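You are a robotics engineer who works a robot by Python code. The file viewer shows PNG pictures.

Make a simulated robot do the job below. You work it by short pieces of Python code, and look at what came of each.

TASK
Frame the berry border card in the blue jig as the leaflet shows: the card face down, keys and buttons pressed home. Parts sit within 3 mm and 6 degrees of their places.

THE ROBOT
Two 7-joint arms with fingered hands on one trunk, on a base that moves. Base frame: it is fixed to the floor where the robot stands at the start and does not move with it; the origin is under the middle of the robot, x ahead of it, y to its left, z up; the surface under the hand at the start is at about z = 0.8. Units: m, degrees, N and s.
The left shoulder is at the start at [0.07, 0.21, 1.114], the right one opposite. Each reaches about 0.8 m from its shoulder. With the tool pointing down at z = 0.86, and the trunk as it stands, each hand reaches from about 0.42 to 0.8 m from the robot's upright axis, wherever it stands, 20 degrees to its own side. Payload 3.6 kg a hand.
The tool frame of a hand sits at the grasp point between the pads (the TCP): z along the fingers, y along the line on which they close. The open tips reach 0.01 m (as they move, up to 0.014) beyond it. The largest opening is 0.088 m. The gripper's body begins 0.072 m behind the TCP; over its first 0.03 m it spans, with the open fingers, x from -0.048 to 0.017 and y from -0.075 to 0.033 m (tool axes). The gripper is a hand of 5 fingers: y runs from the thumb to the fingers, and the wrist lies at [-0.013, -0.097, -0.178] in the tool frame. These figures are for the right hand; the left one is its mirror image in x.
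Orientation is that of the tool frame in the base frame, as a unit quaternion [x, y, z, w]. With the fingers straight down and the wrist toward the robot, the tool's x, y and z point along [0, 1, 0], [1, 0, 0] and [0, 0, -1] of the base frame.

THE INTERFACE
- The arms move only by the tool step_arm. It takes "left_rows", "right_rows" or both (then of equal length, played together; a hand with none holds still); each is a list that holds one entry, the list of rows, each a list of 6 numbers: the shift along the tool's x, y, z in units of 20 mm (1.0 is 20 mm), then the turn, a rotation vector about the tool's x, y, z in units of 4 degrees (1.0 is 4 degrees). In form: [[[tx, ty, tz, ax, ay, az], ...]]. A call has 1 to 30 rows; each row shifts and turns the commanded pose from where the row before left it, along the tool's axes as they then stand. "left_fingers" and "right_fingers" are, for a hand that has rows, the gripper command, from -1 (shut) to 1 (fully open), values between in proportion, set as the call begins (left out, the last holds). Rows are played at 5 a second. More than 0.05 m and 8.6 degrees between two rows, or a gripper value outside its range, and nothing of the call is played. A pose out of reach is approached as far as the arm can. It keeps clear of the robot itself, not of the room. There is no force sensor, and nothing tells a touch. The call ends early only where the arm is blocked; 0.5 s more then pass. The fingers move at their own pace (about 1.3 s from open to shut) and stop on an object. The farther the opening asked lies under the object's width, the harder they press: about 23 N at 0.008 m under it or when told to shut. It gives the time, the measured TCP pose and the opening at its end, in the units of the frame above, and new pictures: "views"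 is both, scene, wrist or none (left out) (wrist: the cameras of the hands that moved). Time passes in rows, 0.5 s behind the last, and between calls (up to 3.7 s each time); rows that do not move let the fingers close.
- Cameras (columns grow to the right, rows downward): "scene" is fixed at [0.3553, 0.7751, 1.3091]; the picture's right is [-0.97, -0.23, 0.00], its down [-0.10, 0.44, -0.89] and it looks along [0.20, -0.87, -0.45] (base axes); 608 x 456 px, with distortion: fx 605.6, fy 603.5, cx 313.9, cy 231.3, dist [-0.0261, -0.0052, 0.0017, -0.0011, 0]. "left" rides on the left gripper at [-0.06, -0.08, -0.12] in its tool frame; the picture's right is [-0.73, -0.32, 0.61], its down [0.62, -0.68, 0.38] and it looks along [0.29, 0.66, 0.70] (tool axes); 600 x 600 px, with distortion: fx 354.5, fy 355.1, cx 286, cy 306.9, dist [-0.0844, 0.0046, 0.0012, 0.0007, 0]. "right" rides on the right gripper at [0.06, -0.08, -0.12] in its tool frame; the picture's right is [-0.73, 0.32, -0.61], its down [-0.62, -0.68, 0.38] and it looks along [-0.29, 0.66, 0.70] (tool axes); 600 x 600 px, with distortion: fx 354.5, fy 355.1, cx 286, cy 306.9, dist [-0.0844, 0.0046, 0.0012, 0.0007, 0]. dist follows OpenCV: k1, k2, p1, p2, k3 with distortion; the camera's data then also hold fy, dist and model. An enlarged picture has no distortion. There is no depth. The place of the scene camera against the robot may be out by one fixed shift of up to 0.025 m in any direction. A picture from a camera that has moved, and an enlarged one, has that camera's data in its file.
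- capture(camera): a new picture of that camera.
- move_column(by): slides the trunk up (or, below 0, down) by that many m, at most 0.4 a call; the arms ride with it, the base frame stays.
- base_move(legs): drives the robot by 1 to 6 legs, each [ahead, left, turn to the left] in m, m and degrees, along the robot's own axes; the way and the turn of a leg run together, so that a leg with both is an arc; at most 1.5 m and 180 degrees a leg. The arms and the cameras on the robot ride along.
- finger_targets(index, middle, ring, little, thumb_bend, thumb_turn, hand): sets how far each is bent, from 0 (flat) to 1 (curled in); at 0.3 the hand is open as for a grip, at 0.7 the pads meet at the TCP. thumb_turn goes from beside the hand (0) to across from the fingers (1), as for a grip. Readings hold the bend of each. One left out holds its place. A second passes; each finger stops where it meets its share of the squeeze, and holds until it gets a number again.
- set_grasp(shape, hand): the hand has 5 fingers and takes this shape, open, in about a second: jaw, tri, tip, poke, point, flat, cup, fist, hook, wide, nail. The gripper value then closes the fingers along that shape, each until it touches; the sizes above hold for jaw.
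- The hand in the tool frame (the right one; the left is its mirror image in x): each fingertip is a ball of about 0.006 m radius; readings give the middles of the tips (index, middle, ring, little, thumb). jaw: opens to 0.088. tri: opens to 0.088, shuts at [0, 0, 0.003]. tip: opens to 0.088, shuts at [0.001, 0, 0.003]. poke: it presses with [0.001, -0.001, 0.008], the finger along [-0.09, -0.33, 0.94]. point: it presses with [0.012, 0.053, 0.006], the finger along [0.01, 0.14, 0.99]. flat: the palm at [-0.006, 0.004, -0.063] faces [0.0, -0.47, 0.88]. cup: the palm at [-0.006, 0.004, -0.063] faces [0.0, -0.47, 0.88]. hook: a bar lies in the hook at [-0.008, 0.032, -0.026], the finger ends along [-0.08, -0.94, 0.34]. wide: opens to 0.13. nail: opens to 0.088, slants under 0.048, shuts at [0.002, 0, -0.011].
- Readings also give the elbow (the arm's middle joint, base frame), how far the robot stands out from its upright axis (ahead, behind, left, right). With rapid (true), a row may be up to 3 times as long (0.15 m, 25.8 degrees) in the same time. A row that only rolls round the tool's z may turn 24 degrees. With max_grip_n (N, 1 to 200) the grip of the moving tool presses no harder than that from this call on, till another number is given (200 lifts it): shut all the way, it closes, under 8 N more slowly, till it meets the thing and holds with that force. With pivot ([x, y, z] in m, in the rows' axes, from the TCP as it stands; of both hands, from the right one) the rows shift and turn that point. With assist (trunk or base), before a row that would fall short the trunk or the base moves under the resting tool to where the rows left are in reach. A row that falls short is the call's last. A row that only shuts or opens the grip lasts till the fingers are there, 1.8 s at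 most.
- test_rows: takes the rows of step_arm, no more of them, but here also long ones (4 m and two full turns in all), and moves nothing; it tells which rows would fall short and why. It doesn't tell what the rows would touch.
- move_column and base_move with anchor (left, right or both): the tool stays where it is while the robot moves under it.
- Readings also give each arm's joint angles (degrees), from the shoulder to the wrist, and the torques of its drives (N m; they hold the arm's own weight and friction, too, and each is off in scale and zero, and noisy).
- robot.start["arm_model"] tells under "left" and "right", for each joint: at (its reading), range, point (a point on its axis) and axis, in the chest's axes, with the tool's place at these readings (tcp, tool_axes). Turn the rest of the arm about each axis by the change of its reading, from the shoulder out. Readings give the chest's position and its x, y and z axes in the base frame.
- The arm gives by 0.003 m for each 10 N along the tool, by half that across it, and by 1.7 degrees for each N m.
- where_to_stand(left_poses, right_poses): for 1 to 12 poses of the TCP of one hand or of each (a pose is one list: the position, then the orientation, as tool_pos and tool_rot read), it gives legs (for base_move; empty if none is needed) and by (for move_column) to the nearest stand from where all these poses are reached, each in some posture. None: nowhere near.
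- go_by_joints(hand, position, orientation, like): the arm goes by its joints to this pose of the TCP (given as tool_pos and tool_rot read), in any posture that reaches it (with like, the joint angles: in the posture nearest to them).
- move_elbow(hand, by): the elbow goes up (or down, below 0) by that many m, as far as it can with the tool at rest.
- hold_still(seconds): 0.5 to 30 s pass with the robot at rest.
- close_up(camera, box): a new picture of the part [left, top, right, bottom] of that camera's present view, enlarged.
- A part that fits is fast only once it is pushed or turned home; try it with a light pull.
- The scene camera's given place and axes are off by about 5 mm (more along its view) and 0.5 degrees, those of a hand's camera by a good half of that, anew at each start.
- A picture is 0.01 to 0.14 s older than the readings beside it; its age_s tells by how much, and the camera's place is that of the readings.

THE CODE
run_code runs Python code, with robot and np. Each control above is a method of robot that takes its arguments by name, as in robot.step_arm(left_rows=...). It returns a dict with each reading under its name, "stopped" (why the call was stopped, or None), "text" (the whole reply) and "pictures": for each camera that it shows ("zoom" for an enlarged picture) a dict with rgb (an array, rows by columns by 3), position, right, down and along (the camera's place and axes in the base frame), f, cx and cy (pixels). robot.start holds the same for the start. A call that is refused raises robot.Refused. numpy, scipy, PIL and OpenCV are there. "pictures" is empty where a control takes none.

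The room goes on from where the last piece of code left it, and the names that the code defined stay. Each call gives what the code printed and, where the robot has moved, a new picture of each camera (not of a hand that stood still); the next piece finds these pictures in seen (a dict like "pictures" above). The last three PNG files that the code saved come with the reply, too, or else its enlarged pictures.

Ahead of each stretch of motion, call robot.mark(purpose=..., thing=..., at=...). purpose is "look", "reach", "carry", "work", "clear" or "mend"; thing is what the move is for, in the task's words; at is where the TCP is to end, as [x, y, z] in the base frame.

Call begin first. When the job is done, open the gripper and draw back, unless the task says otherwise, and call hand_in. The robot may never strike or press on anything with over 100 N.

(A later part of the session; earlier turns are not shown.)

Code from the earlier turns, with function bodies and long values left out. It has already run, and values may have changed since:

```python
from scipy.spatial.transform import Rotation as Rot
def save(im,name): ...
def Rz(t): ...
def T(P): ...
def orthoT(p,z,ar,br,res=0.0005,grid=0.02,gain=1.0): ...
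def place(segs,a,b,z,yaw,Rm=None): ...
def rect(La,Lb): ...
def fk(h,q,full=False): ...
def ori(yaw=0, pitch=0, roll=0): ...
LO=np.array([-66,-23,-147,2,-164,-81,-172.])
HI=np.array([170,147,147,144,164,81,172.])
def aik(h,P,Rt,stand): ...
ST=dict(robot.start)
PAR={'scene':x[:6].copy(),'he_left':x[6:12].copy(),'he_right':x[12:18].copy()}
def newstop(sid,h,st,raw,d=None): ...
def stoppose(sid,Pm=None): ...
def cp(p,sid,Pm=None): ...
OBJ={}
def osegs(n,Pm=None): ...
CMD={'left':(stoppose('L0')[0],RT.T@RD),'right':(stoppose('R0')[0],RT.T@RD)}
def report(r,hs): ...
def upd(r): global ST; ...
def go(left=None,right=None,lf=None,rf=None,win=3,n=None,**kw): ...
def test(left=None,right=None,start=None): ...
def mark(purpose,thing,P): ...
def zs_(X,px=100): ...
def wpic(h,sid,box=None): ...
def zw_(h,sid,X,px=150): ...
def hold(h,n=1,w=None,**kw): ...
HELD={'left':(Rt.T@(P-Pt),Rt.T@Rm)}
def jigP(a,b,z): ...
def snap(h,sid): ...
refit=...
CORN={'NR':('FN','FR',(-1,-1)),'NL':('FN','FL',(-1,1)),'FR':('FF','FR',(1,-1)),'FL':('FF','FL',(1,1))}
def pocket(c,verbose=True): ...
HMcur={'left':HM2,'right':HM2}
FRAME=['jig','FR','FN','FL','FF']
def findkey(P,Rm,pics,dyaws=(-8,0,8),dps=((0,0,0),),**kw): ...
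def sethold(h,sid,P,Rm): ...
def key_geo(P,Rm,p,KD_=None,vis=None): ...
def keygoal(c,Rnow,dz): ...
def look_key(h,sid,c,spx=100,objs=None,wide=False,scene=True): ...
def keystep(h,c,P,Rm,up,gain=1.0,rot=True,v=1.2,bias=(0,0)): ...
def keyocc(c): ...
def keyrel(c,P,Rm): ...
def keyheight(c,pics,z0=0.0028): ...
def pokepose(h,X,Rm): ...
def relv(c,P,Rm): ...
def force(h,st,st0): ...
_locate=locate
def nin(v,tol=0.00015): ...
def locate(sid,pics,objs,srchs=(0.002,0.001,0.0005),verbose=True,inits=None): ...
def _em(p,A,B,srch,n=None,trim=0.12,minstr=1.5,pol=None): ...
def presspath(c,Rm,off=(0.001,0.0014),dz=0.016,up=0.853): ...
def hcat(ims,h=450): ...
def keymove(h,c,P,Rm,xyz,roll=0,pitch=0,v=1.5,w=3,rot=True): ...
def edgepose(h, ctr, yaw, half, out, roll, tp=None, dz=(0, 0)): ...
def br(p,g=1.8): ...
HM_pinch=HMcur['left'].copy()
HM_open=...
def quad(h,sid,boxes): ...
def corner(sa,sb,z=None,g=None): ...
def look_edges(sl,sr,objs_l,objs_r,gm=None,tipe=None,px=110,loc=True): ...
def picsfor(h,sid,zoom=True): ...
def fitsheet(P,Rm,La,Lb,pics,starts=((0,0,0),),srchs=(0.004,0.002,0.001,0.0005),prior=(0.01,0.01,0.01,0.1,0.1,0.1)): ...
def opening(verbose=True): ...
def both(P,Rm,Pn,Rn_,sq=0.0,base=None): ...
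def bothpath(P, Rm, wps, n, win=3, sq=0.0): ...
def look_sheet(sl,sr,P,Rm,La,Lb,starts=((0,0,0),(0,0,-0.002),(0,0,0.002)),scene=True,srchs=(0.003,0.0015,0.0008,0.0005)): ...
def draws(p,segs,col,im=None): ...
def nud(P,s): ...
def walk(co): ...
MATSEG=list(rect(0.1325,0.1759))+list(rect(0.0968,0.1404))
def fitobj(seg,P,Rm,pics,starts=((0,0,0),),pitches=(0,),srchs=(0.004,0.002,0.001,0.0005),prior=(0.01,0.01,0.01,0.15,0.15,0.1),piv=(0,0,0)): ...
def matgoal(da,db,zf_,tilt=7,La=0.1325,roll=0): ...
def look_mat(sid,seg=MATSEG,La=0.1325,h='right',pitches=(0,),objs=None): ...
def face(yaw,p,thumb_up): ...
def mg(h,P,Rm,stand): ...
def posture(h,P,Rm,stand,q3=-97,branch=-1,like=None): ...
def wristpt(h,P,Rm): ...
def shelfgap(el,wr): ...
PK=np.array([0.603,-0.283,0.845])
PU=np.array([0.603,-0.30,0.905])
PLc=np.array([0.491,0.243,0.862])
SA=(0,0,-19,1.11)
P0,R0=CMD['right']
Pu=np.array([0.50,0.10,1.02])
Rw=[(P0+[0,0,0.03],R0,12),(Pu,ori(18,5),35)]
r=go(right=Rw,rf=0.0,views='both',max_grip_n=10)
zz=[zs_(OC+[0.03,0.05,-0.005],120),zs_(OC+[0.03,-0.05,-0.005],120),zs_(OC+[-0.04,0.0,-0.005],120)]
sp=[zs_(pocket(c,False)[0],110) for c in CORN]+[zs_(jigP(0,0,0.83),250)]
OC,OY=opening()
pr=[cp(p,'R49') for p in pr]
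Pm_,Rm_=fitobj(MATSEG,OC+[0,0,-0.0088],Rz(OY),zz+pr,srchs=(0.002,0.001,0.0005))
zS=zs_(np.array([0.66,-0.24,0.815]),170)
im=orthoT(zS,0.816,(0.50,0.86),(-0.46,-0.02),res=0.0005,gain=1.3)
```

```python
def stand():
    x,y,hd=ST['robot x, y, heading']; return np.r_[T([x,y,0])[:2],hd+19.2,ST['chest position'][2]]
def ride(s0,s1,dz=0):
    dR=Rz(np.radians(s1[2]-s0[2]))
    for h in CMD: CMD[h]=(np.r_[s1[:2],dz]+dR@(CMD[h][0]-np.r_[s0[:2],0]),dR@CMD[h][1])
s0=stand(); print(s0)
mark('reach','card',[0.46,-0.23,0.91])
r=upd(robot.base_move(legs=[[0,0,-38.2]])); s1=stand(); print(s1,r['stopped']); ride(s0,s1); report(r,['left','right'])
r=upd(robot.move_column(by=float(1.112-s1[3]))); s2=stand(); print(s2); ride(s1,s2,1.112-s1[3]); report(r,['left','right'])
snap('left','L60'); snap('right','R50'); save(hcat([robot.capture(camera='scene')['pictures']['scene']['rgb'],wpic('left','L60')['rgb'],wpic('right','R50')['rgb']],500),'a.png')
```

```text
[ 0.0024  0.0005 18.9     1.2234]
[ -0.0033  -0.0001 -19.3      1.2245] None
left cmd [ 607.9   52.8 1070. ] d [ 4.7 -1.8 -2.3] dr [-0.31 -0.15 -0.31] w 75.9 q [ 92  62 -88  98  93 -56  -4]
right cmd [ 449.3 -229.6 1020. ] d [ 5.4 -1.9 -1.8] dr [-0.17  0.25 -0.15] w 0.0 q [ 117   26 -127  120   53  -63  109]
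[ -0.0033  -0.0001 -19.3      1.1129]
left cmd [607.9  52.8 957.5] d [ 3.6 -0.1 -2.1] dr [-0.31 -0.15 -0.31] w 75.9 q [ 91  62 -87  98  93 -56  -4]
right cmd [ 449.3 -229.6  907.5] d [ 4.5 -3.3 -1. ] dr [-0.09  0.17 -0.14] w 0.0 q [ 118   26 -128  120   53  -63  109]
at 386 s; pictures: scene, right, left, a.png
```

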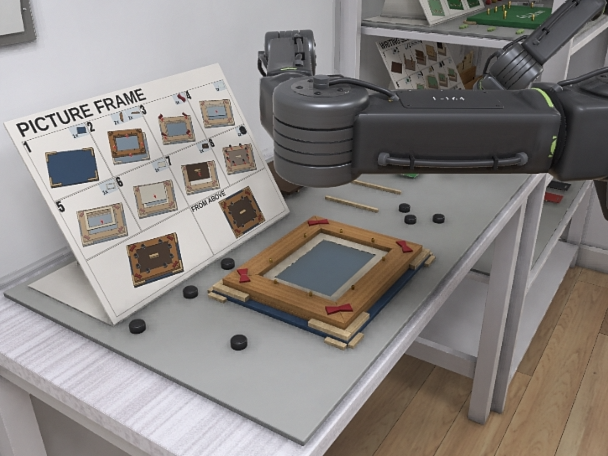

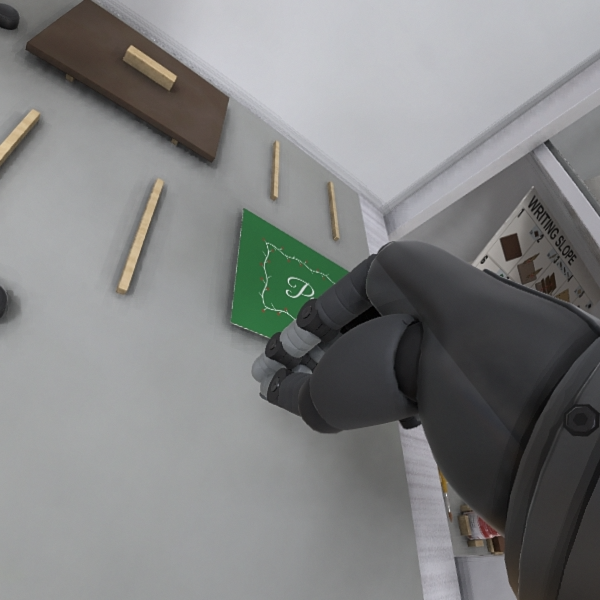

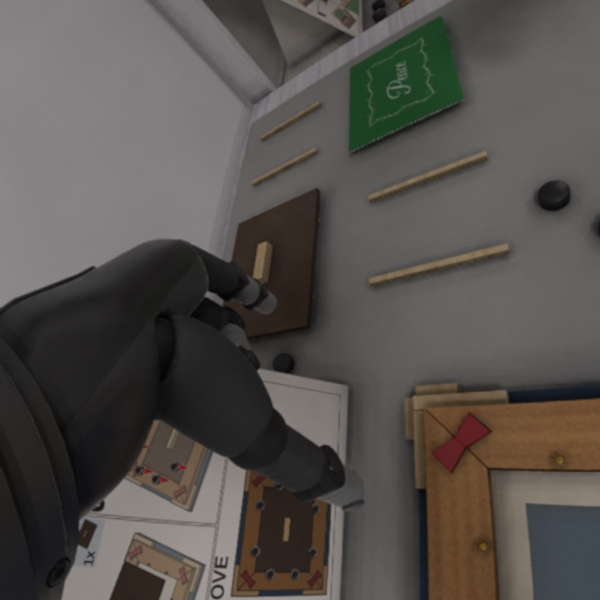

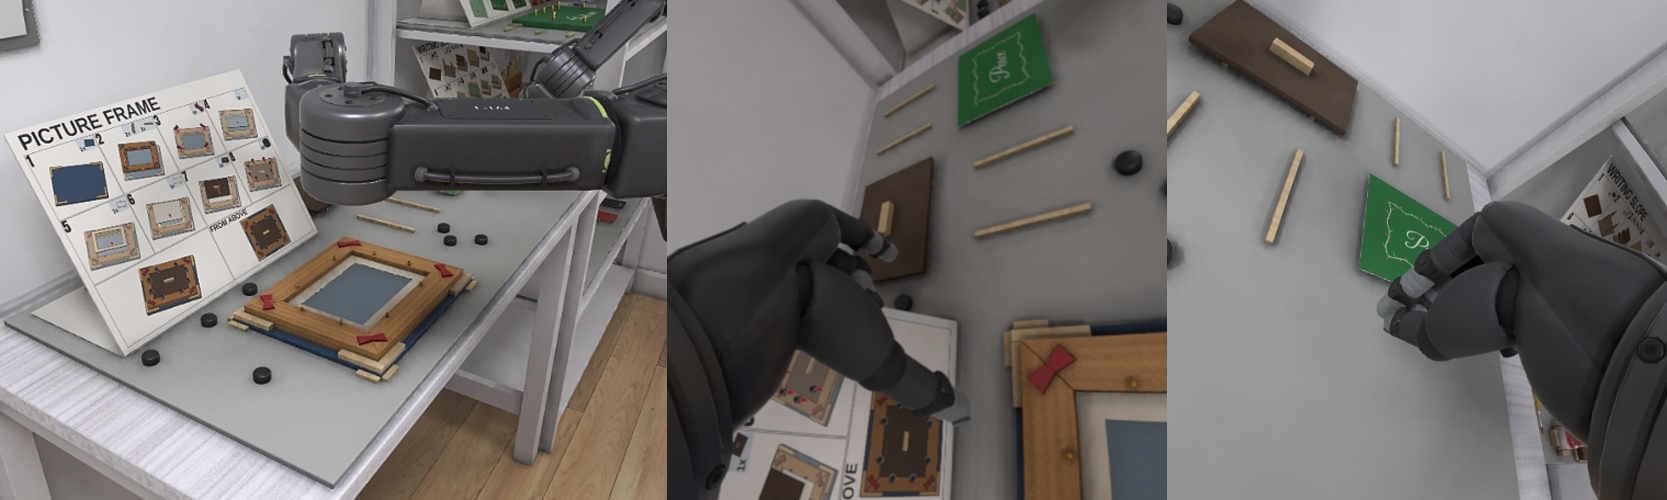

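```python
for h in CMD: CMD[h]=(CMD[h][0]+[0.0042,-0.0015,0],Rz(np.radians(-0.2))@CMD[h][1])
HMcur['left']=HM_open; HMcur['right']=HM_pinch
pl=quad('left','L60',[[220,0,520,300],[330,330,600,600],[200,150,400,350]])+[wpic('left','L60')]
pr=quad('right','R50',[[0,0,250,250],[170,150,400,380]])+[wpic('right','R50')]
for sid,pp_,objs in (('L60',pl,['card','back','handle','FR','FF','jig']),('R50',pr,['card','back','handle'])):
    locate(sid,pp_,objs,srchs=(0.005,0.003,0.0015,0.0007))
ims=[]
for p,sid in ((pl[-1],'L60'),(pr[-1],'R50')):
    p=cp(p,sid); q=dict(p); q['rgb']=br(p,1.3); ims.append(draws(q,sum([osegs(n) for n in ['card','back','handle','FR','FF']],[]),(255,0,0)))
save(np.hstack(ims),'a.png')
PK=np.array([0.603,-0.283,0.845])
test(left=[([0.605,-0.10,0.93],face(-80,70,0)),(PK+[0,0.06,0.03],face(-90,57,0)),(PK,face(-90,57,0)),(PU,face(-90,47,0))],right=[([0.59,-0.40,0.88],ori(-25,5)),([0.603,-0.418,0.82],ori(-25,5))])
```

```text
L60 scores [220, 219, 220, 219] true-cmd [ 0.34  0.35 -2.66] [-0.16 -0.11 -0.14] true-read [ 0.97 -1.02 -0.56]
R50 scores [155, 151, 154, 153] true-cmd [ 1.1  -1.92 -1.94] [0.   0.26 0.09] true-read [ 0.81 -0.15 -0.94]
every row is in reach
left fingertips at the last pose, as now bent (base frame): [[0.456, -0.517, 0.936], [0.486, -0.457, 0.932], [0.501, -0.456, 0.935], [0.511, -0.454, 0.938], [0.481, -0.449, 0.869]]
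right fingertips at the last pose, as now bent (base frame): [[0.437, -0.592, 0.816], [0.428, -0.603, 0.817], [0.412, -0.604, 0.873], [0.404, -0.611, 0.877], [0.43, -0.594, 0.818]]
at 390 s; pictures: scene, a.png
```

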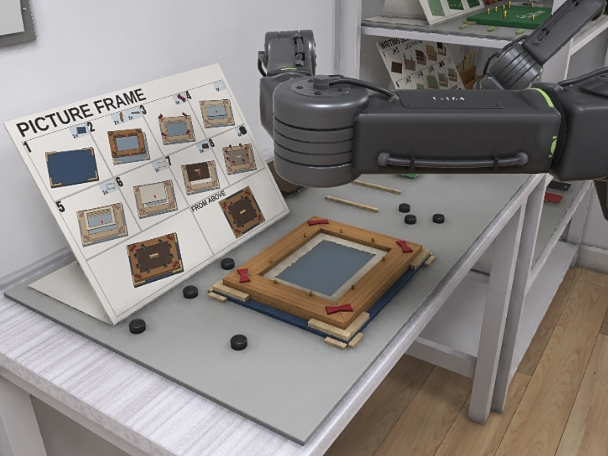

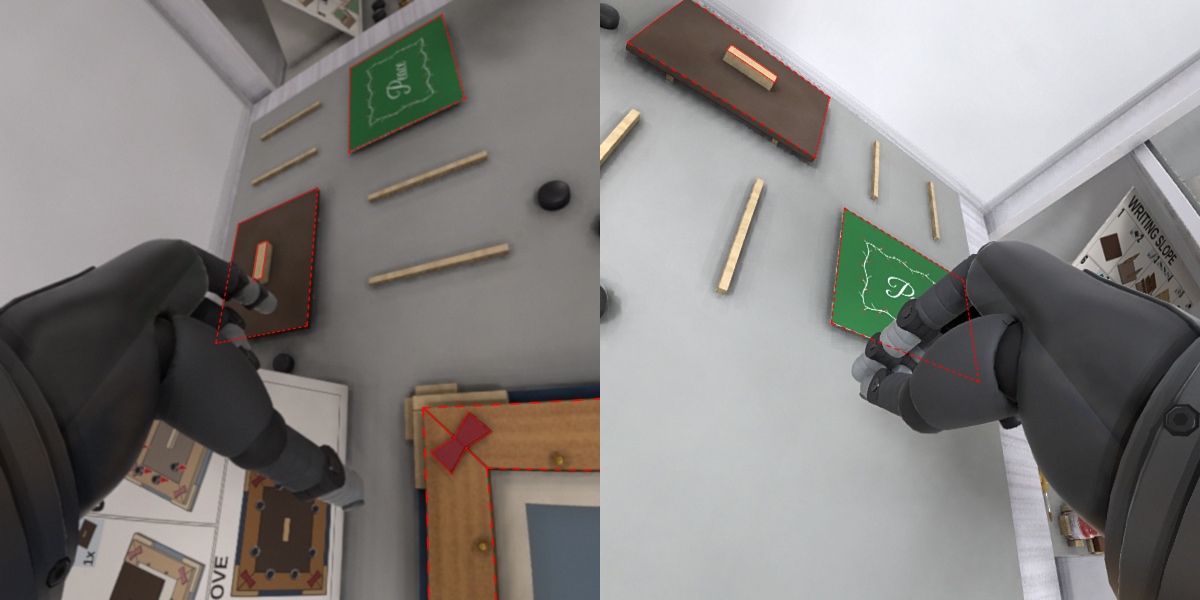

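```python
r=upd(robot.set_grasp(shape='tri',hand='left'))
cd_=PAR['card']; Rpk=face(-90+np.degrees(cd_[3]),55,0); Rpr=ori(-25,3)
Ppre=np.array([0.6028,-0.222,0.862]); Ppr=np.array([0.602,-0.4150,0.835])
Lw=[([0.608,-0.08,0.935],face(-76,72,0),30),(Ppre+[0,0.02,0.012],Rpk,30),(Ppre,Rpk,12)]
Rw=[([0.56,-0.37,0.895],ori(-24,3),25),(Ppr+[0,0,0.015],Rpr,25),(Ppr,Rpr,8)]
test(left=Lw,right=Rw)
mark('reach','card',Ppre)
r=go(left=Lw,right=Rw,lf=0.024,views='both')
newstop('L61','left',ST,r['pictures']['left']); newstop('R51','right',ST,r['pictures']['right']); HMcur['left']=HM_pinch
print(T(ST['left_elbow']),T(ST['right_elbow']),ST['left_fingertips'],ST['right_fingertips'])
save(zs_(np.array([0.58,-0.1,0.88]),260)['rgb'],'a.png')
```

```text
every row is in reach
left fingertips at the last pose, as now bent (base frame): [[0.476, -0.444, 0.885], [0.489, -0.45, 0.886], [0.526, -0.386, 0.896], [0.536, -0.385, 0.899], [0.509, -0.371, 0.831]]
right fingertips at the last pose, as now bent (base frame): [[0.437, -0.589, 0.83], [0.428, -0.6, 0.831], [0.413, -0.603, 0.888], [0.405, -0.609, 0.892], [0.43, -0.591, 0.832]]
left cmd [ 602.8 -222.   862. ] d [-1.6  0.8 -1.5] dr [-0.15 -0.19  0.13] w 23.2 q [ 60  22 -64  60 125 -40 -72]
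right cmd [ 602. -415.  835.] d [ 0.8 -1.4 -1.6] dr [-0.24  0.28  0.24] w 0.0 q [  95   26 -123   65   68  -39   65]
[0.4104 0.1751 0.9822] [ 0.2301 -0.4211  1.1235] [[-0.0065, 0.0177, 0.0029], [0.0075, 0.0173, 0.0027], [0.0207, -0.0058, -0.0468], [0.0312, -0.0067, -0.0513], [-0.0003, -0.0182, 0.0028]] [[0.0062, 0.0016, 0.0035], [-0.0083, 0.003, 0.0019], [-0.0212, -0.0027, -0.0551], [-0.0315, -0.0043, -0.0587], [-0.001, -0.0022, 0.0012]]
at 397 s; pictures: scene, right, left, a.png
```

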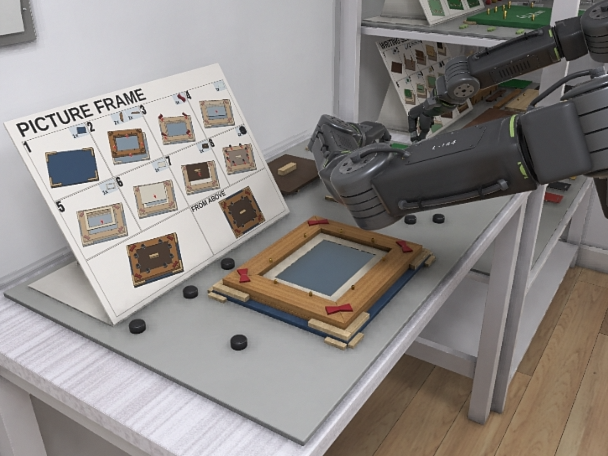

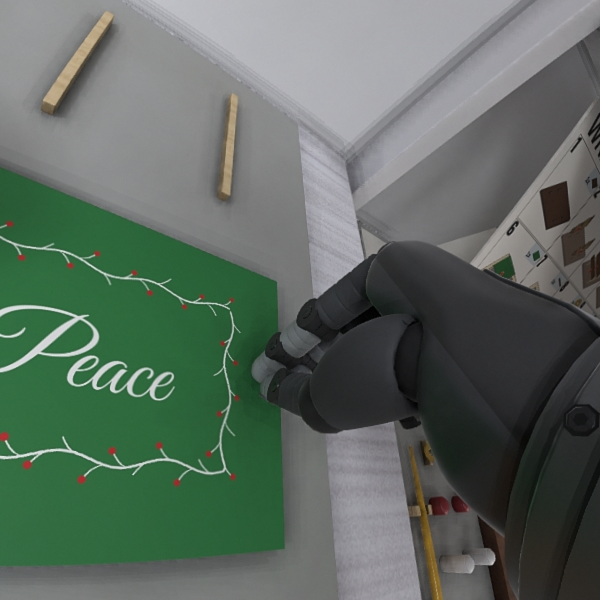

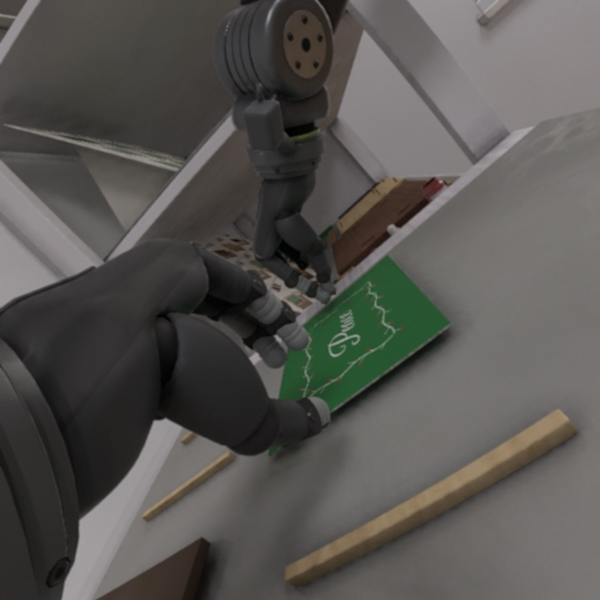

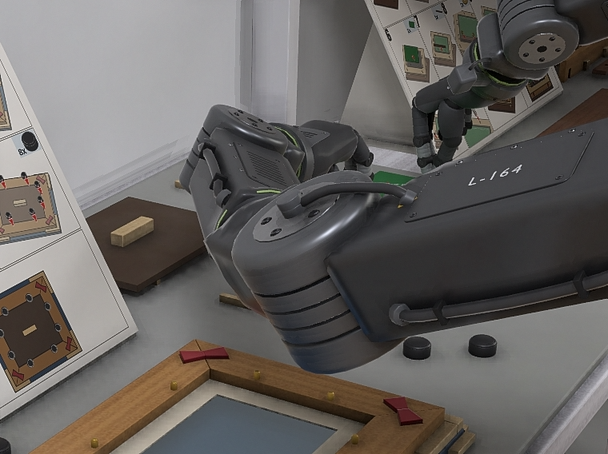

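```python
def stickm(x): return place(rect(0.115,0.006),*x[:4])
for nm,v_ in dict(s1=(0.5868,-0.0738),s2=(0.5868,-0.1738),s3=(0.777,-0.2925),s4=(0.777,-0.3925)).items(): PAR[nm]=np.array([*v_,0.816,0.003]); OBJ[nm]=((nm,),stickm)
pr=quad('right','R51',[[0,150,300,450],[100,350,350,600],[0,0,300,300]])+[wpic('right','R51')]
locate('R51',pr,['card'])
Pt,Rt=stoppose('R51'); X=Pt+np.array(ST['right_fingertips'])[[0,1,4]]@Rt.T; print(np.round(X*1000,1))
dz=0.8134+0.0060-0.0018-X[0,2]; db=-0.4115-X[0,1]; print(dz,db)
P0,R0=CMD['right']; st0=dict(ST)
mark('work','card',P0+[0,db,dz])
r=go(right=[(P0+[0,db,dz+0.0065],R0,3),(P0+[0,db,dz],R0,1.1)],win=1,views='wrist'); print(force('right',ST,st0)[0])
newstop('R52','right',ST,r['pictures']['right'])
save(hcat([br(wpic('left','L61',[200,180,520,500]),1.5),zs_(np.array([0.6,-0.35,0.83]),90)['rgb']],600),'a.png')
```

```text
R51 scores [119, 102, 97, 119] true-cmd [-0.26 -1.29 -1.19] [-0.21  0.19  0.17] true-read [-1.04  0.14  0.41]
[[ 605.9 -411.4  830.4]
 [ 601.1 -425.1  832.1]
 [ 599.4 -416.3  832.5]]
-0.012768920842292308 -7.352524950005046e-05
right cmd [ 602.  -415.1  822.2] d [ 0.7 -2.   2.2] dr [-0.26 -0.04  0.14] w 0.0 q [  94   25 -123   63   67  -38   66]
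[ 5.5745 -1.5614  4.9165]
at 400 s; pictures: scene, right, a.png
```

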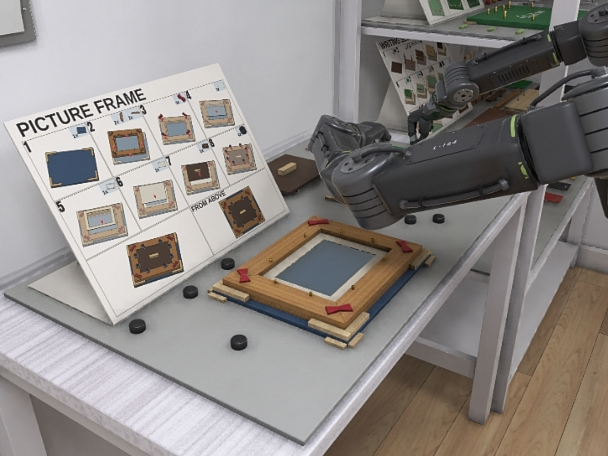

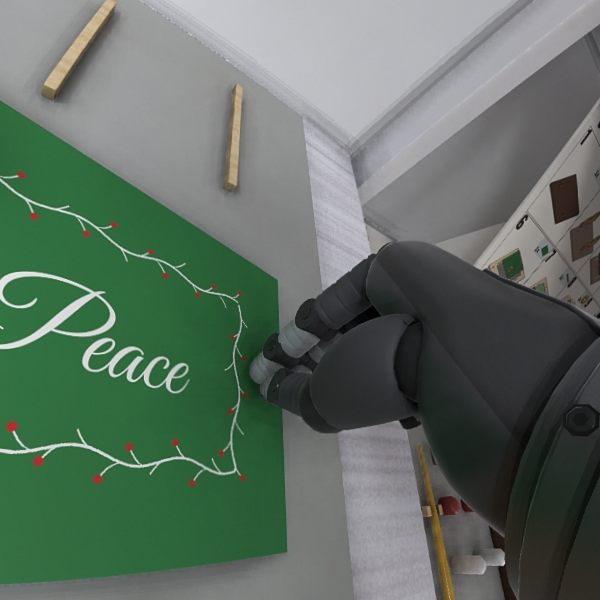

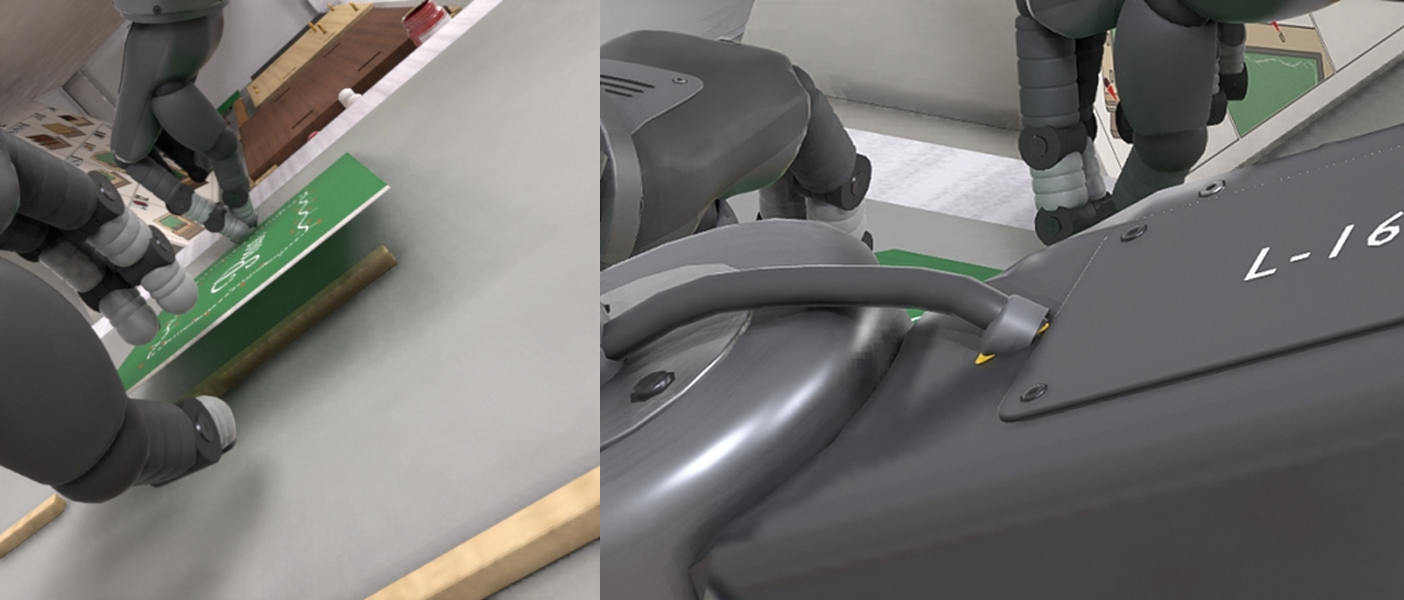

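```python
CARDSEG=list(rect(0.1325,0.1758))
piv=np.array([0.603,-0.396,0.8158]); Rt13=Rot.from_euler('x',12.5,degrees=True).as_matrix()
Pc0=piv+Rt13@(np.r_[cd_[:3]]-piv); Rc0=Rt13@Rz(cd_[3])
pl=quad('left','L61',[[250,230,480,460],[270,380,600,600],[100,400,300,600]])+[wpic('left','L61')]
PAR['L61']=np.r_[0.0008,-0.0007,-0.0006,0,0,0]; _locate('L61',pl[1:],['s2','s3','back'],(0.0015,0.0008))
pr=quad('right','R52',[[0,80,300,380],[0,330,300,600]])+[wpic('right','R52')]; PAR['R52']=PAR['R51'].copy(); _locate('R52',pr,['s3','s4'],(0.0015,0.0008))
pl=[cp(p,'L61') for p in pl]; pr=[cp(p,'R52') for p in pr]
Pc_,Rc_=fitobj(CARDSEG,Pc0,Rc0,[pl[0],pl[-1]]+pr,srchs=(0.003,0.0015,0.0008,0.0005))
edge=Pc_+Rc_@np.array([0,0.0879,-0.0006]); print('edge',np.round(edge*1000,1),'right edge',np.round((Pc_+Rc_@np.array([0,-0.0879,-0.0012]))*1000,1))
Pt,Rt=stoppose('L61'); X=Pt+np.array(ST['left_fingertips'])[[0,1,4]]@Rt.T; print(np.round(X*1000,1))
sg=place(CARDSEG,*Pc_,0,Rm=Rc_)+sum([osegs(n) for n in ('s2','s3','s4','back')],[])
q=dict(pl[-1]); q['rgb']=br(q,1.4); save(hcat([draws(q,sg,(255,0,0)),draws(pl[0],sg,(255,0,0)),draws(pr[-1],sg,(255,0,0))],600),'a.png')
```

```text
L61 true-cmd [ 0.01 -0.67 -2.29] [-0.06 -0.18  0.15] true-read [ 1.63 -1.48 -0.79] sd [0.1  0.11 0.11 0.7  0.77 0.8 ] n 199
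R52 true-cmd [ 0.49 -1.5   1.74] [-0.09 -0.02  0.09] true-read [-0.2   0.52 -0.43] sd [0.18 0.17 0.22 1.24 1.04 0.93] n 70
scores [144] P [ 602.68 -343.82  828.36] ypr [ 0.24  0.06 12.14]
edge [ 602.3 -257.8  846.3] right edge [ 603.  -429.5  808.7]
[[ 596.4 -238.9  867.5]
 [ 610.4 -238.3  867.5]
 [ 602.5 -209.4  847. ]]
at 400 s; pictures: a.png
```

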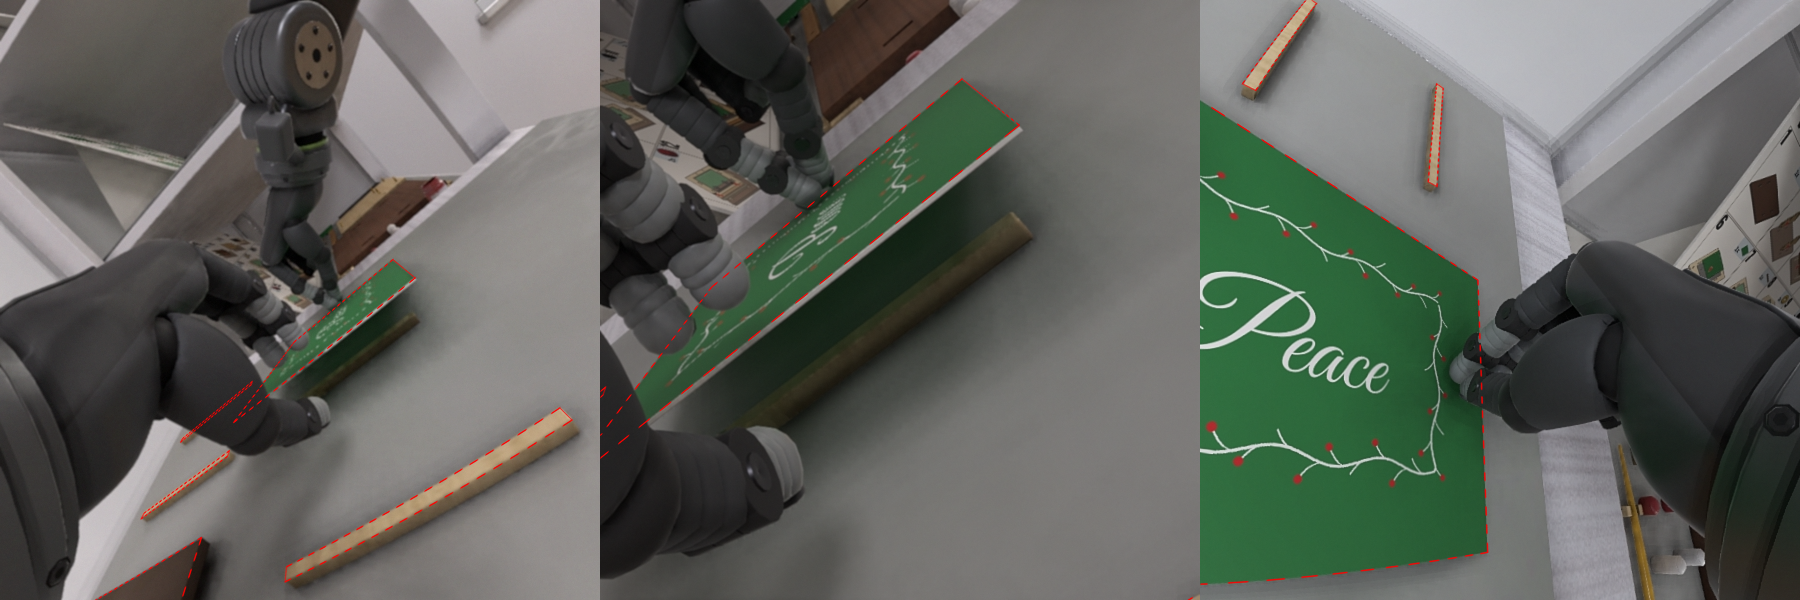

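```python
P0,R0=CMD['left']; th=X[2]
d1=np.array([0.6025,-0.226,0.8395])-th; d2=np.array([0.6025,-0.2713,0.8290])-th
mark('reach','card',P0+d2)
r=go(left=[(P0+d1,R0,8),(P0+d2,R0,7)],win=2,views='wrist'); print(T(ST['left_elbow']))
newstop('L62','left',ST,r['pictures']['left'])
save(hcat([br(wpic('left','L62',[180,250,420,490]),1.6),wpic('right','R52')['rgb'],zs_(np.array([0.6,-0.3,0.85]),100)['rgb']],500),'a.png')
```

```text
left cmd [ 602.8 -283.9  844. ] d [ 0.3 -1.8 -0.6] dr [-0.15 -0.19  0.13] w 23.7 q [ 62   7 -61  41 124 -42 -79]
[0.405  0.0962 0.9802]
at 402 s; pictures: scene, left, a.png
```

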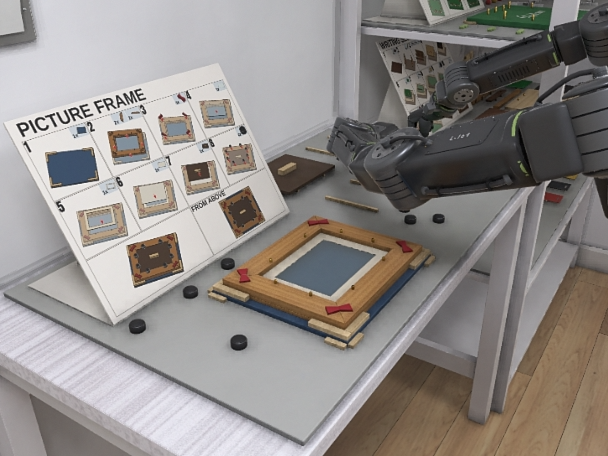

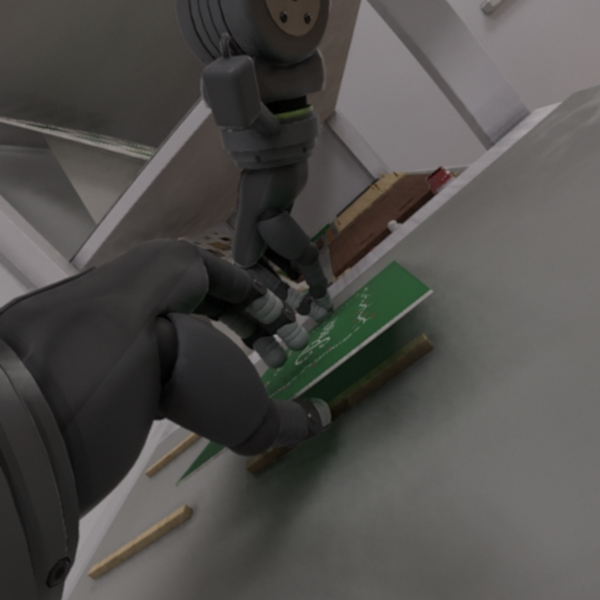

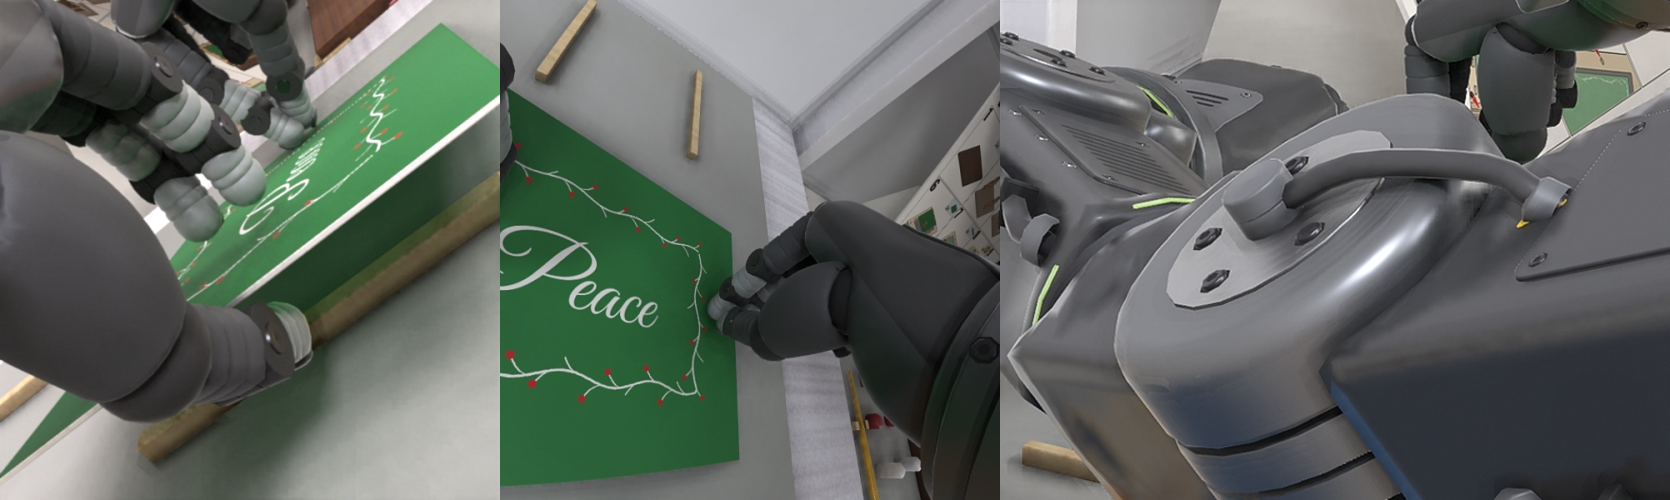

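```python
P0,R0=CMD['left']; PR,RR=CMD['right']
r=go(left=[(P0+[0,0,0.004],R0,1.4)],right=[(PR+[0,0,0.001],RR,1),(PR+[0,0,0.010],RR,5)],win=1,n=3)
P1=CMD['left'][0]; foot=np.array([0.603,-0.4295,0.8087]); Lw=[]
for f_ in np.linspace(0.2,1,5):
    e1=foot+Rot.from_euler('x',28*f_,degrees=True).apply(edge-foot); dR=Rot.from_euler('x',-7*f_,degrees=True).as_matrix()
    Lw.append((e1+dR@(P1-edge),dR@R0,7))
print(Lw[-1][0],np.degrees(np.arcsin(-Lw[-1][1][2,2])))
Rw=[(PR+[-0.005,0,0.04],RR,15),([0.46,-0.39,0.94],ori(-10,5),20)]
test(left=Lw,right=Rw)
mark('carry','card',Lw[-1][0])
r=go(left=Lw,right=Rw,win=2,views='both'); print(T(ST['left_elbow']))
newstop('L63','left',ST,r['pictures']['left']); newstop('R53','right',ST,r['pictures']['right'])
save(hcat([br(wpic('left','L63',[180,250,420,490]),1.6),zw_('right','R53',Lw[-1][0],220)['rgb']],550),'a.png')
```

```text
left cmd [ 602.8 -283.9  848. ] d [-0.4 -1.2 -1.6] dr [-0.15 -0.19  0.13] w 23.7 q [ 62   8 -62  43 124 -42 -78]
right cmd [ 602.  -415.1  832.2] d [ 0.  -2.6 -2.6] dr [-0.32  0.2   0.14] w 0.0 q [  94   26 -122   65   68  -39   66]
[ 0.6028 -0.3212  0.9274] 48.00002608983455
every row is in reach
left fingertips at the last pose, as now bent (base frame): [[0.451, -0.515, 0.936], [0.465, -0.519, 0.936], [0.494, -0.475, 0.957], [0.505, -0.475, 0.96], [0.467, -0.491, 0.912]]
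right fingertips at the last pose, as now bent (base frame): [[0.311, -0.515, 0.935], [0.305, -0.53, 0.936], [0.29, -0.536, 0.993], [0.284, -0.544, 0.997], [0.305, -0.521, 0.937]]
left cmd [ 602.8 -321.2  927.4] d [-0.5 -2.3 -1.2] dr [-0.08 -0.1  -0.43] w 23.7 q [ 68   5 -60  43 127 -41 -76]
right cmd [ 460. -390.  940.] d [ 0.3 -2.9 -1.3] dr [ 0.04  0.06 -0.07] w 0.0 q [ 116   56 -122  112   62  -48   61]
[0.4084 0.0816 1.0094]
at 407 s; pictures: scene, right, left, a.png
```

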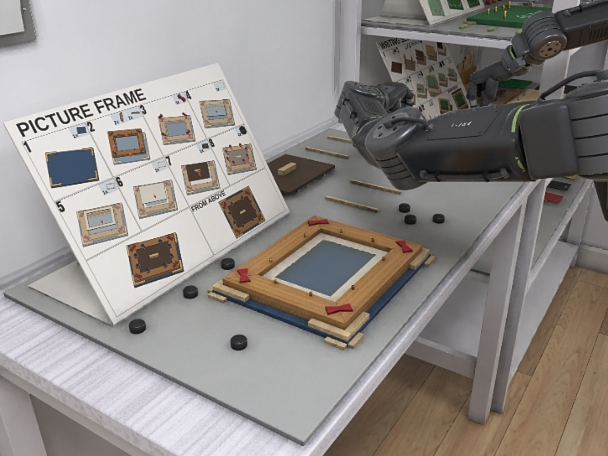

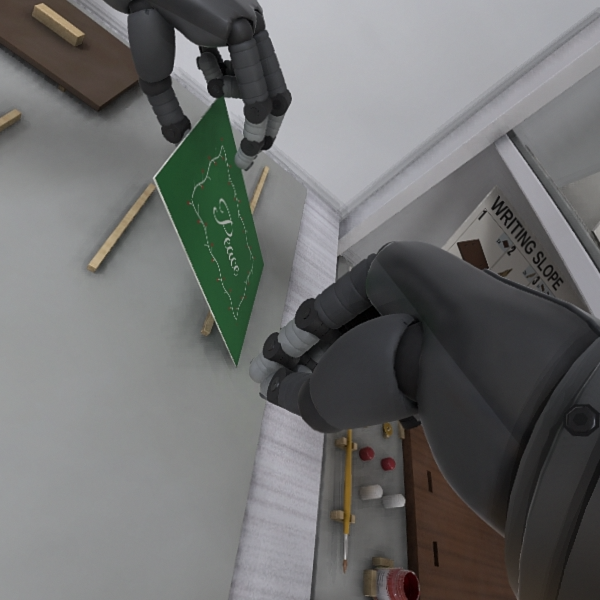

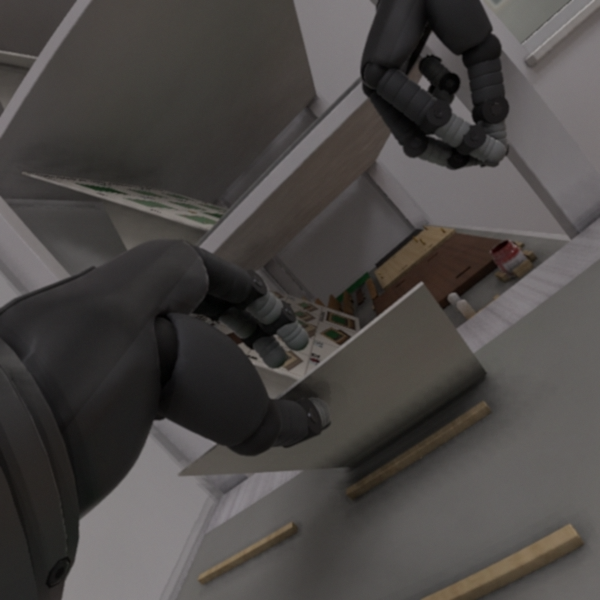

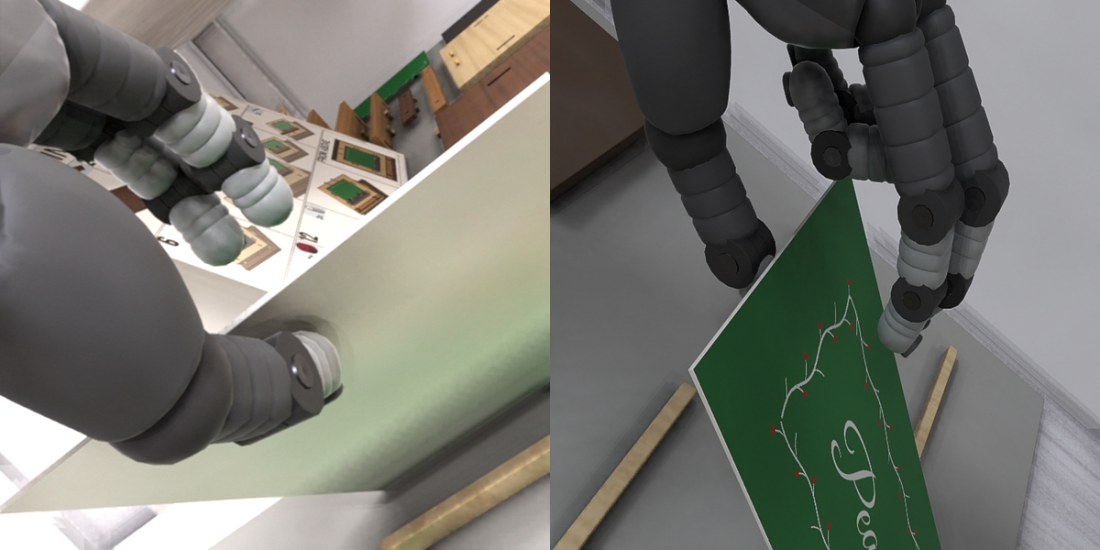

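```python
r=hold('left',2,0.0,max_grip_n=10); print(ST['left_fingertips'])
P0,R0=CMD['left']
mark('carry','card',P0+[0,0.02,0.035])
r=go(left=[(P0+[0,0.004,0.015],R0,5),(P0+[0,0.02,0.035],R0,9)],win=2,views='wrist'); print(ST['left_fingertips'])
newstop('L64','left',ST,r['pictures']['left'])
pr=quad('right','R53',[[80,20,420,360],[0,0,250,300]])+[wpic('right','R53')]; _locate('R53',pr[1:],['s1','s2','back','handle'],(0.003,0.0015,0.0008)); pr=[cp(p,'R53') for p in pr]
pl=quad('left','L64',[[170,230,520,580]])+[wpic('left','L64')]; PAR['L64']=np.r_[0.001,0,-0.0006,0,0,0]; pl=[cp(p,'L64') for p in pl]
Pt,Rt=stoppose('L64'); Rc0=Rot.from_euler('x',48,degrees=True).as_matrix(); Pc0=Pt+Rt@np.array([0,0.0005,0.003+0.0879-0.015])
res=[]
for dx in (-6,0,6,12):
    R1=Rot.from_euler('x',dx,degrees=True).as_matrix(); res.append(fitobj(CARDSEG,Pt+R1@(Pc0-Pt),R1@Rc0,pl+[pr[0],pr[-1]],srchs=(0.006,0.003,0.0015,0.0007)))
save(hcat([br(pl[-1],1.4),pr[0]['rgb']],600),'a.png')
```

```text
left cmd [ 602.8 -321.2  927.4] d [-0.4 -2.3 -1.3] dr [-0.07 -0.17 -0.28] w 0.0 q [ 68   5 -60  43 127 -40 -76]
[[-0.0066, 0.0053, 0.0026], [0.0083, 0.0051, 0.0025], [0.0216, -0.006, -0.0525], [0.0303, -0.006, -0.0562], [-0.001, -0.0045, 0.0021]]
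left cmd [ 602.8 -301.2  962.4] d [ 0.6 -1.6 -2.5] dr [-0.07 -0.17 -0.28] w 0.0 q [ 70  11 -62  53 124 -39 -67]
[[-0.0066, 0.0053, 0.0026], [0.0083, 0.0051, 0.0025], [0.0215, -0.0051, -0.0536], [0.0306, -0.0044, -0.0576], [-0.001, -0.0045, 0.0021]]
R53 true-cmd [-0.41 -1.12 -1.39] [ 0.19  0.25 -0.06] true-read [-0.72  1.75 -0.09] sd [0.26 0.27 0.34 0.72 0.55 0.71] n 116
scores [54] P [ 605.17 -354.88  910.68] ypr [ 1.25  0.61 46.64]
scores [57] P [ 605.68 -350.39  906.81] ypr [ 0.59 -0.45 51.15]
scores [149] P [ 606.   -342.88  901.5 ] ypr [ 2.82  0.86 55.86]
scores [78] P [ 606.38 -342.61  897.34] ypr [ 1.27 -0.74 61.28]
at 411 s; pictures: scene, left, a.png
```

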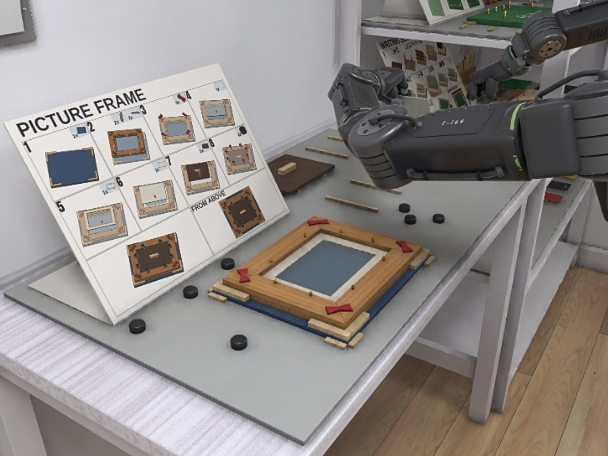

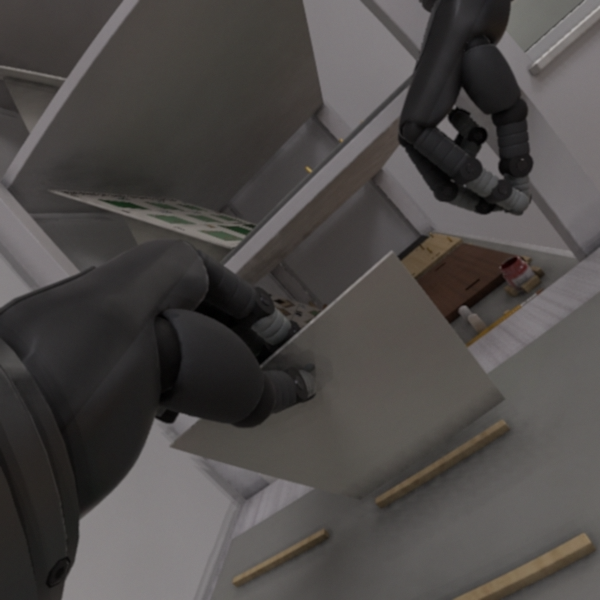

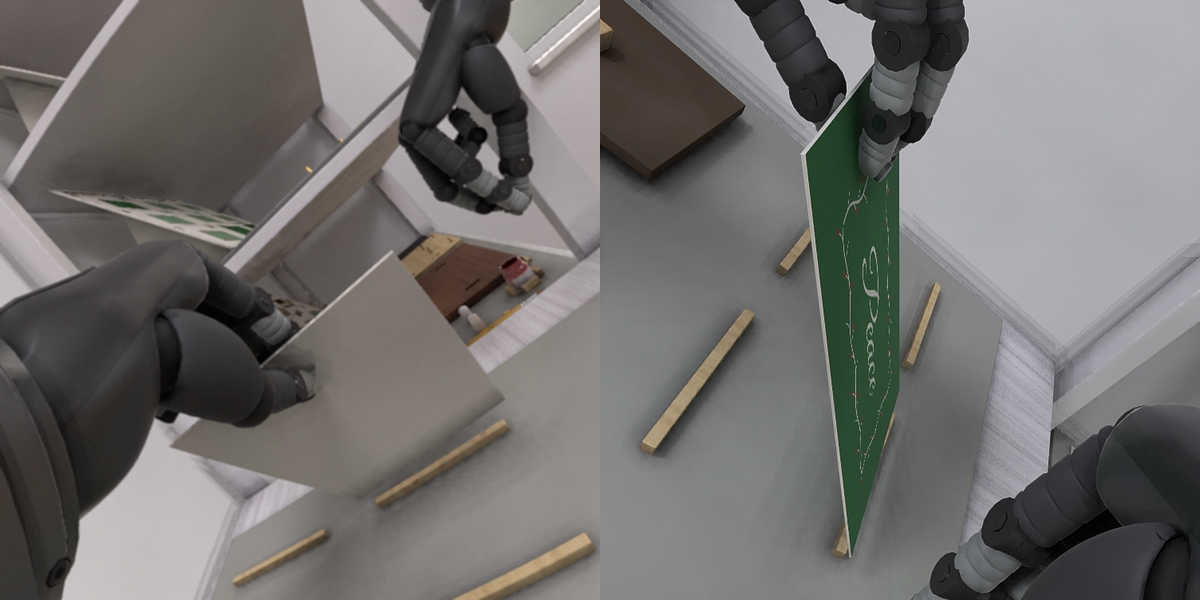

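```python
Pc_,Rc_=res[2]; sethold('left','L64',Pc_,Rc_); tH,RH=HELD['left']; print(np.round(RH,3))
def fkT(h,q,s_):
    p,Rt=fk(h,np.radians(q)); Rb=Rz(np.radians(s_[2])); return Rb@p+[s_[0],s_[1],s_[3]],Rb@Rt
SA=(0,0,-19.2,ST['chest position'][2]); q0=np.array(ST['left_joint angles']); print(fkT('left',q0,SA)[0],CMD['left'][0])
Ph=np.array([0.491,0.222,0.945]); Rh=face(-90+np.degrees(OY),15,1)
q1=posture('left',Ph,Rh,SA,q3=-75)[0]; print(np.round(q1))
def cardpts(P,Rm,dr=0):
    X=np.array([[x,y,0] for x in (-.066,0,.066) for y in (-.088,0,.088)])@RH.T+tH
    X=X@Rot.from_euler('x',dr,degrees=True).as_matrix().T
    return P+X@Rm.T
def clear(P,Rm):
    X=np.vstack([cardpts(P,Rm,d_) for d_ in (0,-10,-21)]+[P+Rm@np.array([-0.06,-0.08,-0.12])])
    leaf=np.where(X[:,1]>-0.03,(0.665+0.577*(X[:,2]-0.809)-X[:,0])*0.866,1).min()
    return X[:,2].min(),leaf,X[:,0].min(),X[:,1].min()
def flippath(bump=(0,0,0.05),pull=0.0):
    out=[]; e0=CMD['left'][0]-fkT('left',q0,SA)[0]; e1=Ph-fkT('left',q1,SA)[0]
    r0=Rot.from_matrix(CMD['left'][1]@fkT('left',q0,SA)[1].T).as_rotvec(); r1=Rot.from_matrix(Rh@fkT('left',q1,SA)[1].T).as_rotvec()
    for t in np.linspace(0,1,21)[1:]:
        P,Rm=fkT('left',q0+(q1-q0)*t,SA); out.append((P+e0*(1-t)+e1*t+np.array(bump)*np.sin(np.pi*t)**0.8*(t<0.999),Rot.from_rotvec(r0*(1-t)+r1*t).as_matrix()@Rm))
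    return out
FP=flippath((0,0,0))
for P_,R_ in FP[1::2]: print(np.round(P_,3),'z',np.round(R_[:,2],2),'y',np.round(R_[:,1],2),'wrist',np.round(wristpt('left',P_,R_),2),np.round(clear(P_,R_),3))
```

```text
left held [ 606.   -342.88  901.5 ] [ 2.82  0.86 55.86] in tool [ 1.48 -8.96 69.77]
[[ 0.999 -0.014  0.052]
 [-0.05   0.138  0.989]
 [-0.021 -0.99   0.137]]
[ 0.5975 -0.2998  0.965 ] [ 0.6028 -0.3012  0.9624]
[ 66. 101. -75. 109. 129. -66. 106.]
[ 0.616 -0.241  0.957] z [-0.15 -0.63 -0.76] y [ 0.23 -0.77  0.6 ] wrist [ 0.63 -0.05  1.03] [ 0.806  1.     0.529 -0.375]
[ 0.623 -0.18   0.953] z [-0.29 -0.61 -0.74] y [ 0.44 -0.77  0.46] wrist [0.64 0.01 1.03] [ 0.793  1.     0.516 -0.317]
[ 0.623 -0.12   0.951] z [-0.41 -0.61 -0.68] y [ 0.63 -0.73  0.28] wrist [0.64 0.06 1.04] [ 0.792  0.192  0.505 -0.263]
[ 0.618 -0.062  0.95 ] z [-0.5  -0.63 -0.59] y [ 0.76 -0.64  0.05] wrist [0.64 0.12 1.04] [ 0.801  0.059  0.499 -0.213]
[ 0.607 -0.007  0.95 ] z [-0.54 -0.68 -0.49] y [ 0.83 -0.52 -0.2 ] wrist [0.62 0.17 1.05] [ 0.81   0.082  0.499 -0.166]
[0.593 0.045 0.95 ] z [-0.53 -0.75 -0.38] y [ 0.82 -0.35 -0.45] wrist [0.61 0.22 1.05] [ 0.821  0.113  0.475 -0.12 ]
[0.574 0.095 0.95 ] z [-0.47 -0.83 -0.3 ] y [ 0.72 -0.17 -0.67] wrist [0.58 0.27 1.06] [ 0.836  0.132  0.448 -0.074]
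[0.551 0.14  0.949] z [-0.35 -0.91 -0.24] y [ 0.54  0.02 -0.84] wrist [0.55 0.31 1.07] [ 0.852  0.133  0.431 -0.03 ]
[0.523 0.183 0.948] z [-0.18 -0.96 -0.22] y [ 0.29  0.17 -0.94] wrist [0.52 0.34 1.08] [0.865 0.126 0.423 0.013]
[0.491 0.222 0.945] z [ 0.   -0.97 -0.26] y [-0.    0.26 -0.97] wrist [0.48 0.37 1.08] [0.866 0.124 0.423 0.065]
at 411 s; pictures: none, as the robot has not moved
```

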